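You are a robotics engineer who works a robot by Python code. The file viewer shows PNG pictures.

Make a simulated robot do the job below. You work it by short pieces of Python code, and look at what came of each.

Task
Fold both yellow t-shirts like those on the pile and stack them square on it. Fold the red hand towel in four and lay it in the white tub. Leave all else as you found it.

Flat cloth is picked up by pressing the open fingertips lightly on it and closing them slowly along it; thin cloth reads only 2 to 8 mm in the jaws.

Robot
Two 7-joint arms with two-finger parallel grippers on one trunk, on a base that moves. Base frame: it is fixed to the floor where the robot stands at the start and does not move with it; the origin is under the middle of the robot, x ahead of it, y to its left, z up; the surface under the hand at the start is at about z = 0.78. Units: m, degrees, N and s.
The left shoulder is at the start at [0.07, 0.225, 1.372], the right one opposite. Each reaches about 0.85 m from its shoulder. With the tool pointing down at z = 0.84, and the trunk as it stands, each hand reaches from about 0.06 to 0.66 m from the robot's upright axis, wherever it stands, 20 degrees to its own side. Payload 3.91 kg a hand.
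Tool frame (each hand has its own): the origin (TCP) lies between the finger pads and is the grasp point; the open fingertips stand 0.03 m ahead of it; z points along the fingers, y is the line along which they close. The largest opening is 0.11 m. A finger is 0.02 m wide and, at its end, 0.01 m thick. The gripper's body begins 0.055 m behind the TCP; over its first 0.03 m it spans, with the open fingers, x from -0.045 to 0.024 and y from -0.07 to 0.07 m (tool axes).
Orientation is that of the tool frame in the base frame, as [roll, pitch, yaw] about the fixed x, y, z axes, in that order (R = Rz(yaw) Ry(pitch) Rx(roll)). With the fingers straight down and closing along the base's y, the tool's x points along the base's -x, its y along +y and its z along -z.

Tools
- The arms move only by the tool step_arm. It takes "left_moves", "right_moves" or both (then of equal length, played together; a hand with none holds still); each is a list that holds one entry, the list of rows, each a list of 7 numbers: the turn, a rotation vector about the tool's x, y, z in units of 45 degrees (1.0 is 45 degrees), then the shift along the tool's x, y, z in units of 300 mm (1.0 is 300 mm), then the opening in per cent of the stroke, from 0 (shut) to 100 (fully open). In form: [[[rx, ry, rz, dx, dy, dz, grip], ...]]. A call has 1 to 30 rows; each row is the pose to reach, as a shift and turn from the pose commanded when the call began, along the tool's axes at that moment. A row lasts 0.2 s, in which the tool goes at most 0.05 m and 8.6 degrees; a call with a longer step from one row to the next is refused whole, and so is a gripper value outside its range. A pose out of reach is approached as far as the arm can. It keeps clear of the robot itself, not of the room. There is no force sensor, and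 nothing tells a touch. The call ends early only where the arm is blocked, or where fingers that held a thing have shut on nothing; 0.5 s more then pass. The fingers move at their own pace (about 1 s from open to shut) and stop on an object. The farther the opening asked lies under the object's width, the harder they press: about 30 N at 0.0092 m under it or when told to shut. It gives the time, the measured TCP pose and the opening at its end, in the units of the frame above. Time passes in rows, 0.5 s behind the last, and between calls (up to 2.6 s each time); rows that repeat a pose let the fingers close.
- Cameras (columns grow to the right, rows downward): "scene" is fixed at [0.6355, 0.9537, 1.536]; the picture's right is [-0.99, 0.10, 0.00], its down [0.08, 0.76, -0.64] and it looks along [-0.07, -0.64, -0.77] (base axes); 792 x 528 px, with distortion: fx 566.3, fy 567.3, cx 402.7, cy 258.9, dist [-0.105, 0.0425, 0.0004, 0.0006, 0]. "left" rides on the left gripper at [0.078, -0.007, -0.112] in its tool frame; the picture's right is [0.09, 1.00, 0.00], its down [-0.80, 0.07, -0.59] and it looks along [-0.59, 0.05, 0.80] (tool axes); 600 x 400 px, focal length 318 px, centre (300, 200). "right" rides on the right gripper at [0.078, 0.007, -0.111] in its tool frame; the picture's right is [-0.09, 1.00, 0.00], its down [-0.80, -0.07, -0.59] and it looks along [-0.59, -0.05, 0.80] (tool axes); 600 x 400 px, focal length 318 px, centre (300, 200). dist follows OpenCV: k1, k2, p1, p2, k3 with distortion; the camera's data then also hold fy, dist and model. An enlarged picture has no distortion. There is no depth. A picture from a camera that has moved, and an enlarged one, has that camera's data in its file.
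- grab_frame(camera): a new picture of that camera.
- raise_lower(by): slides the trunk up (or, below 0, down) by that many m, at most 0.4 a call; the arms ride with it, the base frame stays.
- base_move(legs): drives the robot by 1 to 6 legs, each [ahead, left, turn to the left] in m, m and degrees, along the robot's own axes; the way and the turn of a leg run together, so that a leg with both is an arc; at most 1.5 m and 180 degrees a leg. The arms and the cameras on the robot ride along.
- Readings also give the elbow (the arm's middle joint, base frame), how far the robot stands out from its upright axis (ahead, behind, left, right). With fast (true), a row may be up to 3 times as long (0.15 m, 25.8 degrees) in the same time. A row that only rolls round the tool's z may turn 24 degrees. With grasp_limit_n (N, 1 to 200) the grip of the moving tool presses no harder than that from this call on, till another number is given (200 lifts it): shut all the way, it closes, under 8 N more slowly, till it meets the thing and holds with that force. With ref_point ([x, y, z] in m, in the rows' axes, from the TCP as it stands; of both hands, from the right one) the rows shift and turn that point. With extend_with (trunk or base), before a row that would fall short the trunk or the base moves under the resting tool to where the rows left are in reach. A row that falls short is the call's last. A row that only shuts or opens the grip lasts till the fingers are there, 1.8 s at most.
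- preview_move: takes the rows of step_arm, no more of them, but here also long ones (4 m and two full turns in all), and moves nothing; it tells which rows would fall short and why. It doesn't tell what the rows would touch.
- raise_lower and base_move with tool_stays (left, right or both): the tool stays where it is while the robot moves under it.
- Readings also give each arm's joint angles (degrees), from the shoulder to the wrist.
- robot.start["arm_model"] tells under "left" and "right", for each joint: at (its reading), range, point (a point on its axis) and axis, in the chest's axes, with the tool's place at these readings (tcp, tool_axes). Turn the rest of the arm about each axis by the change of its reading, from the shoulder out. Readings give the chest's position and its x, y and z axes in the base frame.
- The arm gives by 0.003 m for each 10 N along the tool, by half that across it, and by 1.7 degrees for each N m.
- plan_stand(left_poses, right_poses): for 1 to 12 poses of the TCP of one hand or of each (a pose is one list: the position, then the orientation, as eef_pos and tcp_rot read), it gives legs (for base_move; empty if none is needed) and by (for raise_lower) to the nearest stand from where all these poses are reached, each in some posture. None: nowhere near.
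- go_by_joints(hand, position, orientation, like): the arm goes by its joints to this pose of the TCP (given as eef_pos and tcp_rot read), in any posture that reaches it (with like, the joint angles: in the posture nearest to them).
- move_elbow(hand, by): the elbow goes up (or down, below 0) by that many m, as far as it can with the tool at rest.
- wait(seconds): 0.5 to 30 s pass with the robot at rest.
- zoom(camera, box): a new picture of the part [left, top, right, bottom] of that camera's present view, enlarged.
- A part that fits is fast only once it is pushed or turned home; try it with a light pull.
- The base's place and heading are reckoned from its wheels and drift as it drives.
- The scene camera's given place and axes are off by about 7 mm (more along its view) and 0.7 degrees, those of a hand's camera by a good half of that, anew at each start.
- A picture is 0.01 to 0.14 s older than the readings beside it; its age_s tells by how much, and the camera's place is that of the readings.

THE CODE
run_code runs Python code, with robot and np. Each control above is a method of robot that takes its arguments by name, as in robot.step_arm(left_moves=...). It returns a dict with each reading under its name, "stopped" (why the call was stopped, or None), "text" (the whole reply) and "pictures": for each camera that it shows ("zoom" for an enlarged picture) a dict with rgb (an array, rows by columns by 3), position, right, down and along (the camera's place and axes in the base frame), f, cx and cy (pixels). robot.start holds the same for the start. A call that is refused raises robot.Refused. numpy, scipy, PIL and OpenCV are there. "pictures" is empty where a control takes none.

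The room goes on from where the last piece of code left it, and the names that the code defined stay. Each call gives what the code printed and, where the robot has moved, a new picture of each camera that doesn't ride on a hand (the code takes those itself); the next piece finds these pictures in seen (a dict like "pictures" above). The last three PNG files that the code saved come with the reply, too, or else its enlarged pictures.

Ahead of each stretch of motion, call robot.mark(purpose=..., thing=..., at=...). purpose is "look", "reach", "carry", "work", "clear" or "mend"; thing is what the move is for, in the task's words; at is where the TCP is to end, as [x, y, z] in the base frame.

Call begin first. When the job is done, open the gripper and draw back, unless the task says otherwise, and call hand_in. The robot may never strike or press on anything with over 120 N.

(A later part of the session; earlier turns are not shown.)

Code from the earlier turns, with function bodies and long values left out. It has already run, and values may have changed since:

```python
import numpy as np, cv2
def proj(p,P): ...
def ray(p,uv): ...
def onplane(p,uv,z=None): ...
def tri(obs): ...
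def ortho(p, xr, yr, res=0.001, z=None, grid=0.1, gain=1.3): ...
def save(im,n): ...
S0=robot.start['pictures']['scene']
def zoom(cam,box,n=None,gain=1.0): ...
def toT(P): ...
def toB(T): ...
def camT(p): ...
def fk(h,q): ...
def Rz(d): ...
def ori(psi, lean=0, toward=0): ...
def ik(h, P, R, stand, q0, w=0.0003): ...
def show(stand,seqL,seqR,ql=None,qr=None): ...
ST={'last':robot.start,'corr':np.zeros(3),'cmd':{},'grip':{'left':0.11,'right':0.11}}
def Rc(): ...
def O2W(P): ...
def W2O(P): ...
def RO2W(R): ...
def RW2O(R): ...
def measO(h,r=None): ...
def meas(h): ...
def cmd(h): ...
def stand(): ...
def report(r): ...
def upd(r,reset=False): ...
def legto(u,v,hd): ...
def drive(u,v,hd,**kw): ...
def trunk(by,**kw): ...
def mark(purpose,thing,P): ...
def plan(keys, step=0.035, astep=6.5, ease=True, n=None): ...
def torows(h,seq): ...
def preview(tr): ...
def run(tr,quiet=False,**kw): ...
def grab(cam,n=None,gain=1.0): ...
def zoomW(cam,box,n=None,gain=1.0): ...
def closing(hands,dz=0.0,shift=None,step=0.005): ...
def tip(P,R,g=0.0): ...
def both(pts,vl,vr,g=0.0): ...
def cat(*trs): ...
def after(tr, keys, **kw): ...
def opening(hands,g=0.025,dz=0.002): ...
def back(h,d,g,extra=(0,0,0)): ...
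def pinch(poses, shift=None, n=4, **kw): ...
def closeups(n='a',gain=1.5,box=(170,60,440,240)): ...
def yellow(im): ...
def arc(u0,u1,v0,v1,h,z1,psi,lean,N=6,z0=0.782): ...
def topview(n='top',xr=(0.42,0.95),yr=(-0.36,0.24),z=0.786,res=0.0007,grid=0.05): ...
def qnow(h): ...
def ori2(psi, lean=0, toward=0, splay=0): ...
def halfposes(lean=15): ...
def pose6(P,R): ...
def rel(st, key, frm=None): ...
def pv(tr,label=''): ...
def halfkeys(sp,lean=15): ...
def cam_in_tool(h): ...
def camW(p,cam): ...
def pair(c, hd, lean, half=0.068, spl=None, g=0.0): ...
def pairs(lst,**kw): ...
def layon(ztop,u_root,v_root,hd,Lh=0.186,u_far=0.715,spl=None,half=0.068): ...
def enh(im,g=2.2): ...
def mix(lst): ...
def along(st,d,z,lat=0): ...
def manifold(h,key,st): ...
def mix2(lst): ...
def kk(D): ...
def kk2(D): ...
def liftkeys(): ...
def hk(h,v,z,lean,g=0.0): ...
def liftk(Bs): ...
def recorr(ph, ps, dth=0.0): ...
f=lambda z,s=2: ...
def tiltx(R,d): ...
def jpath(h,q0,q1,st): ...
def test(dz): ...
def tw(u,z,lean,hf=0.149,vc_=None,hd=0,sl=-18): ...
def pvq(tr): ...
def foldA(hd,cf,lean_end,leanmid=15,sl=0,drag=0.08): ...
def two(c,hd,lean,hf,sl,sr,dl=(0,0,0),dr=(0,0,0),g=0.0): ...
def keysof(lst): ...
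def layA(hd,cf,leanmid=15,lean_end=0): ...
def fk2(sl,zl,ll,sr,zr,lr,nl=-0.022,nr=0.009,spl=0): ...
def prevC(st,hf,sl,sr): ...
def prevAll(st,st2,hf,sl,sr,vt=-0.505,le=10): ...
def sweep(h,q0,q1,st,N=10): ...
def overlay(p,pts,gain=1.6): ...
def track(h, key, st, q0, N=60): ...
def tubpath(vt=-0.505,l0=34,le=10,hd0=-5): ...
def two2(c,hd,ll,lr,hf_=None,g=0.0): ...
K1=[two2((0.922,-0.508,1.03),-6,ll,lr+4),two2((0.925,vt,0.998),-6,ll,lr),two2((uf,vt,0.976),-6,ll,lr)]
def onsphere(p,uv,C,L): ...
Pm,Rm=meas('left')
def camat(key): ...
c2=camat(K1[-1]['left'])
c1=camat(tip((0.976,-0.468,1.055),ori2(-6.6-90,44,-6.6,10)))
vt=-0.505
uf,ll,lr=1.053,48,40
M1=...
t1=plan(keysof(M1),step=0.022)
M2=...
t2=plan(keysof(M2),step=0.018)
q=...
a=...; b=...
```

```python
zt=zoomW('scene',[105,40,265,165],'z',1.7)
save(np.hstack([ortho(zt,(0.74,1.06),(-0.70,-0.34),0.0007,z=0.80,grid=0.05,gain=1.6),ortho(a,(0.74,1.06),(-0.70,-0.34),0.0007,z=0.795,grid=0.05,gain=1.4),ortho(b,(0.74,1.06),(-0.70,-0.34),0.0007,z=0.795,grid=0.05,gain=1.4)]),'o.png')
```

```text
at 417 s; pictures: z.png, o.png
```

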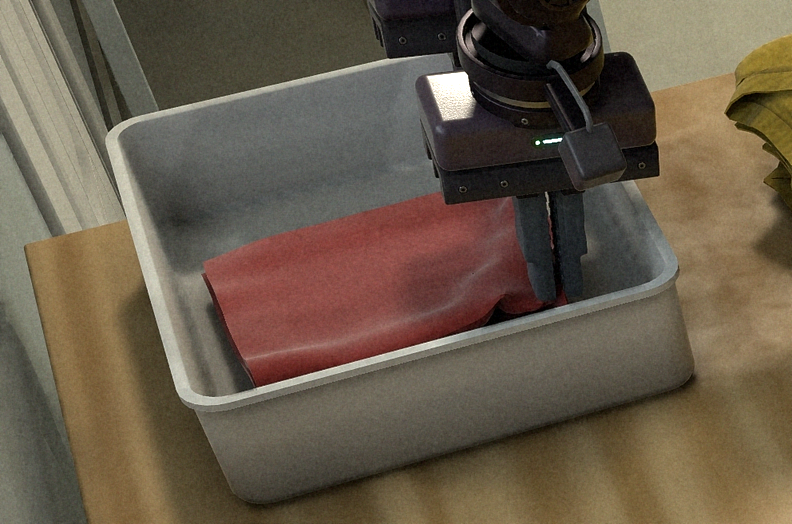

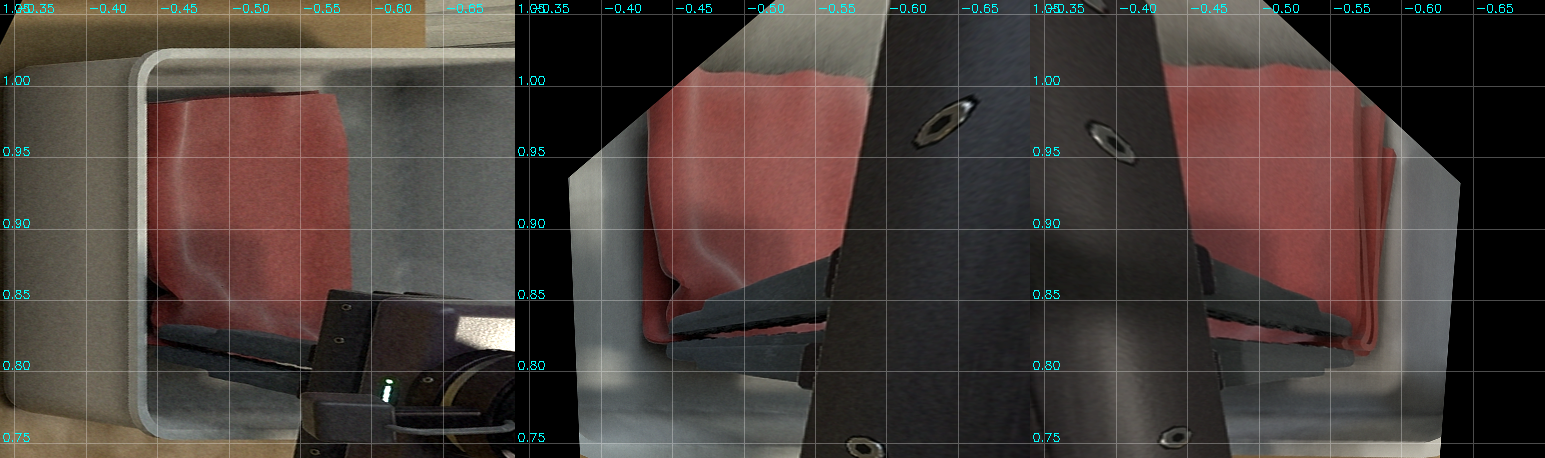

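```python
tr=plan(keysof([two2((0.808,vt,0.801),-1,3,3)]),n=3)
for f in (0.33,0.66,1.0):
    k_=two2((0.808+0.005*f,vt,0.801+0.002*f),-1,3,3,g=0.024)
    for h in tr: tr[h].append(k_[h])
tr=after(tr,keysof([two2((0.817,vt,0.84),-1,7,7,hf_=0.059,g=0.026),two2((0.835,vt,0.90),-2,16,16,hf_=0.066,g=0.04),two2((0.84,vt+0.01,0.97),-3,27,27,hf_=0.08,g=0.07)]),step=0.025)
if pv(tr):
    mark('clear','red hand towel',tr['right'][-1][0])
    run(tr)
    a=grab('left'); b=grab('right')
    save(np.clip(np.hstack([a['rgb'],b['rgb']])*1.4,0,255).astype(np.uint8),'h.png')
    zt=zoomW('scene',[105,40,265,165],'z',1.7)
    save(np.hstack([ortho(zt,(0.74,1.06),(-0.70,-0.34),0.0007,z=0.80,grid=0.05,gain=1.6),ortho(a,(0.74,1.06),(-0.70,-0.34),0.0007,z=0.792,grid=0.05,gain=1.4),ortho(b,(0.74,1.06),(-0.70,-0.34),0.0007,z=0.792,grid=0.05,gain=1.4)]),'o.png')
```

```text
16 rows: every row is in reach
left tcp [ 0.831 -0.409  0.997] err mm [0.  0.1 0.2] deg 0.1 w 0.0708 q [100.6, 7.2, -105.8, 88.5, -61.7, -14.4, 79.0] elb [ 0.67 -0.08  1.3 ]
right tcp [ 0.822 -0.579  0.997] err mm [-0.2  0.9  0.4] deg 0.2 w 0.0709 q [18.2, 2.3, -2.5, 109.9, 49.7, -105.7, -136.4] elb [ 0.46 -0.55  0.97]
stand [ 0.289 -0.301 -3.6    1.252] t 421.6
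at 422 s; pictures: scene, h.png, z.png, o.png
```

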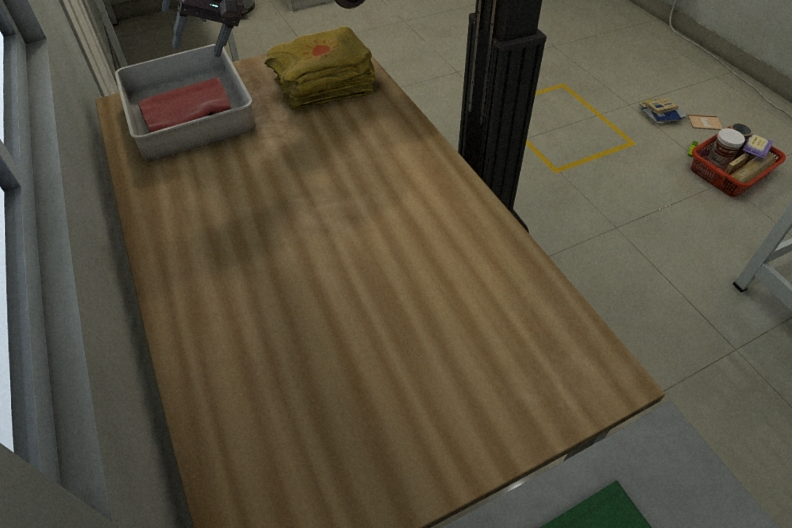

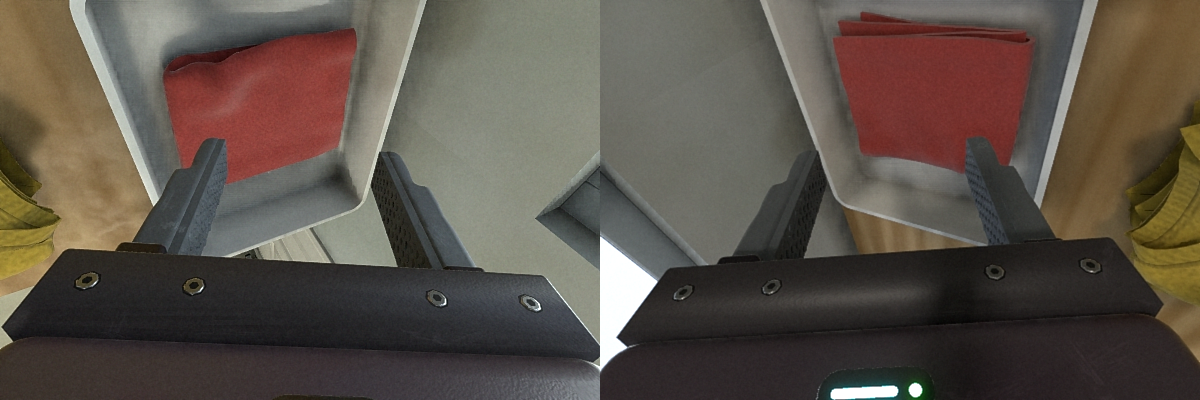

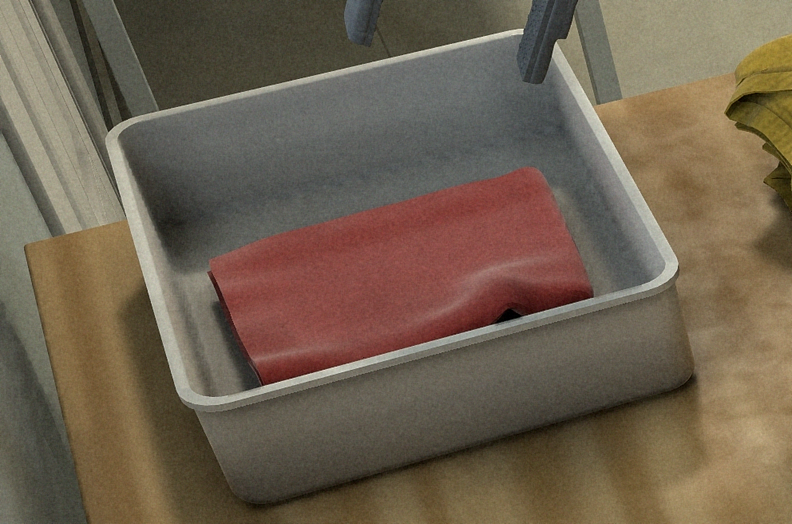

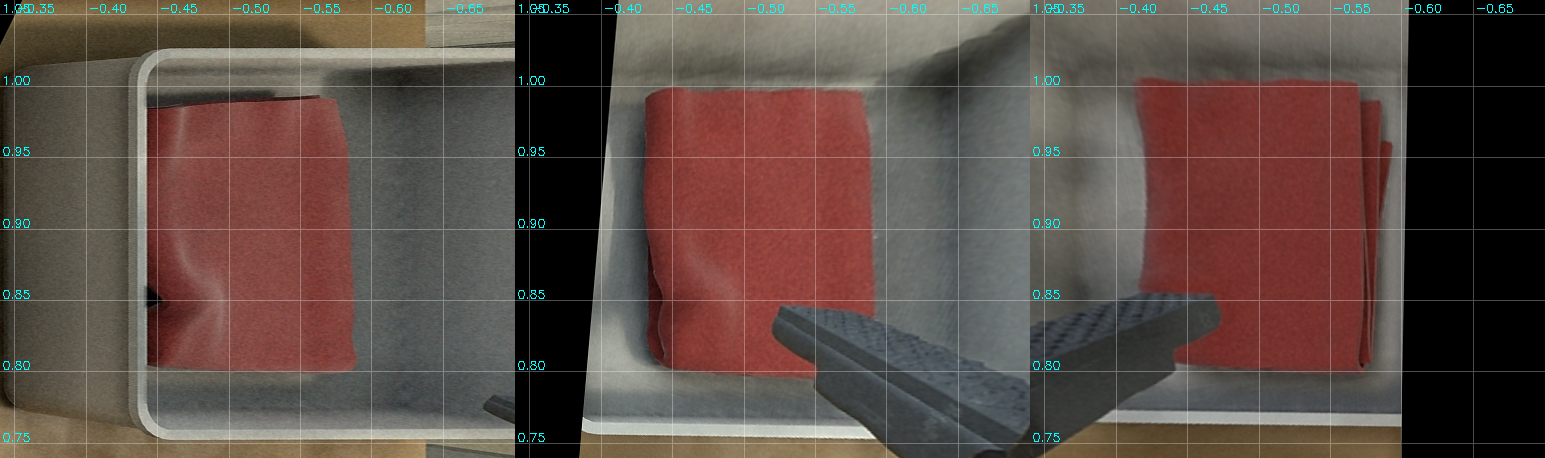

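```python
z1=zoomW('scene',[245,10,400,125],'z',1.6)
p=grab('scene')
save(np.clip(np.vstack([S0['rgb'],p['rgb']])*1.3,0,255).astype(np.uint8),'cmp.png')
```

```text
at 422 s; pictures: z.png, cmp.png
```

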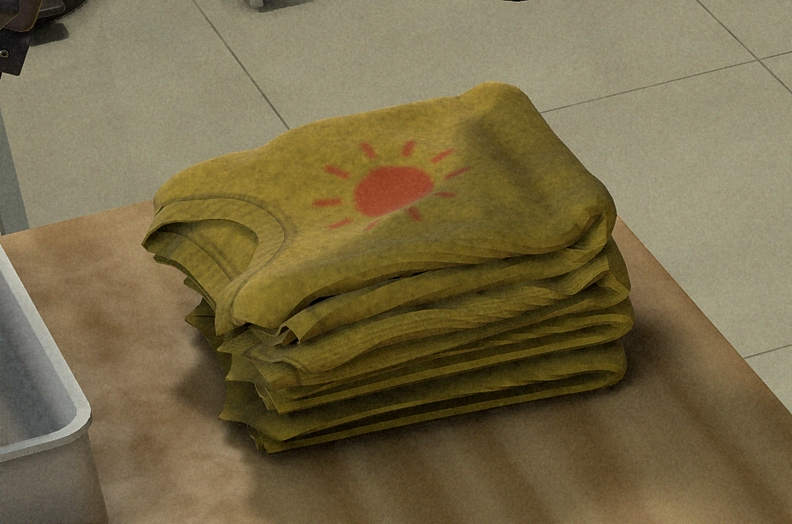

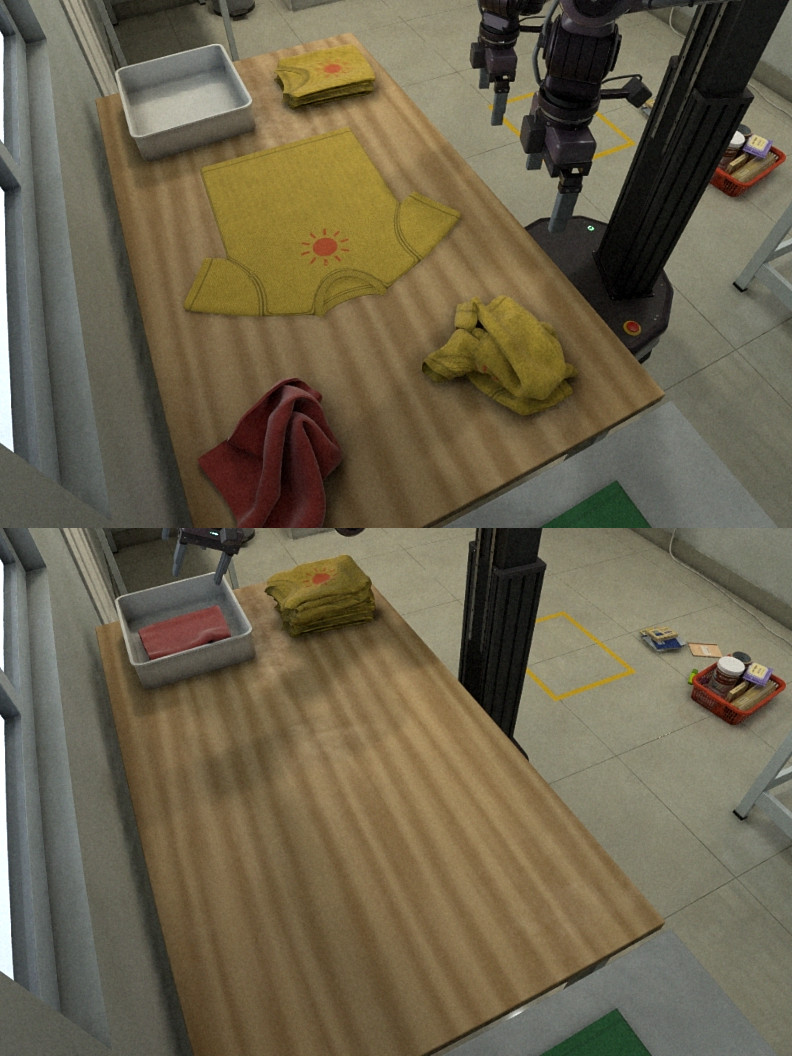

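```python
mark('clear','red hand towel',cmd('right')[0]+np.array([0,0,0.12]))
trunk(0.12)
z1=zoomW('scene',[95,0,400,175],'z',1.6)
```

```text
left tcp [ 0.832 -0.41   1.115] err mm [0. 0. 0.] deg 0.0 w 0.0708 q [100.5, 7.1, -105.9, 88.4, -61.5, -14.4, 79.0] elb [ 0.67 -0.08  1.42]
right tcp [ 0.822 -0.579  1.116] err mm [0. 0. 0.] deg 0.0 w 0.0709 q [18.1, 2.2, -2.3, 109.9, 49.5, -105.6, -136.3] elb [ 0.46 -0.55  1.09]
stand [ 0.289 -0.301 -3.6    1.372] t 423.6
at 424 s; pictures: scene, z.png
```

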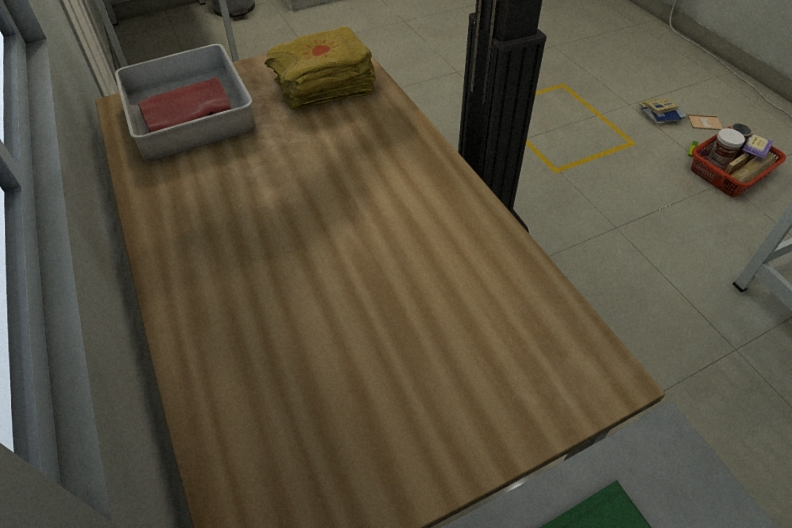

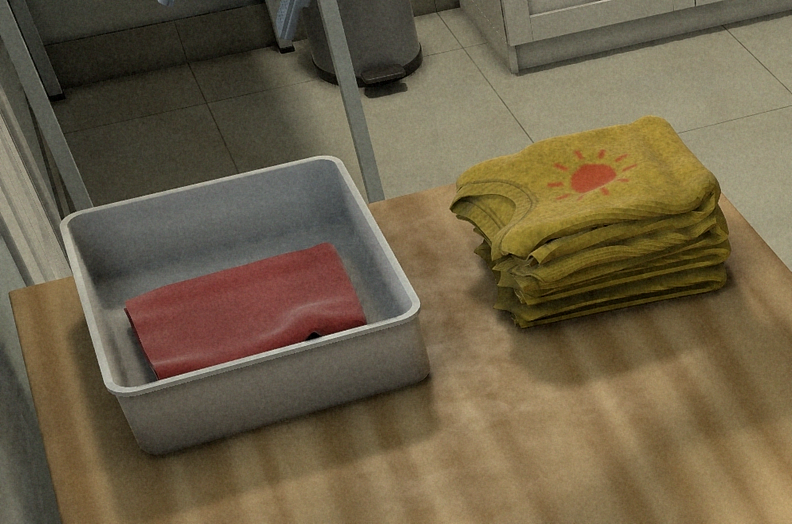

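Request:
hand_in()

```text
Handed in.
```

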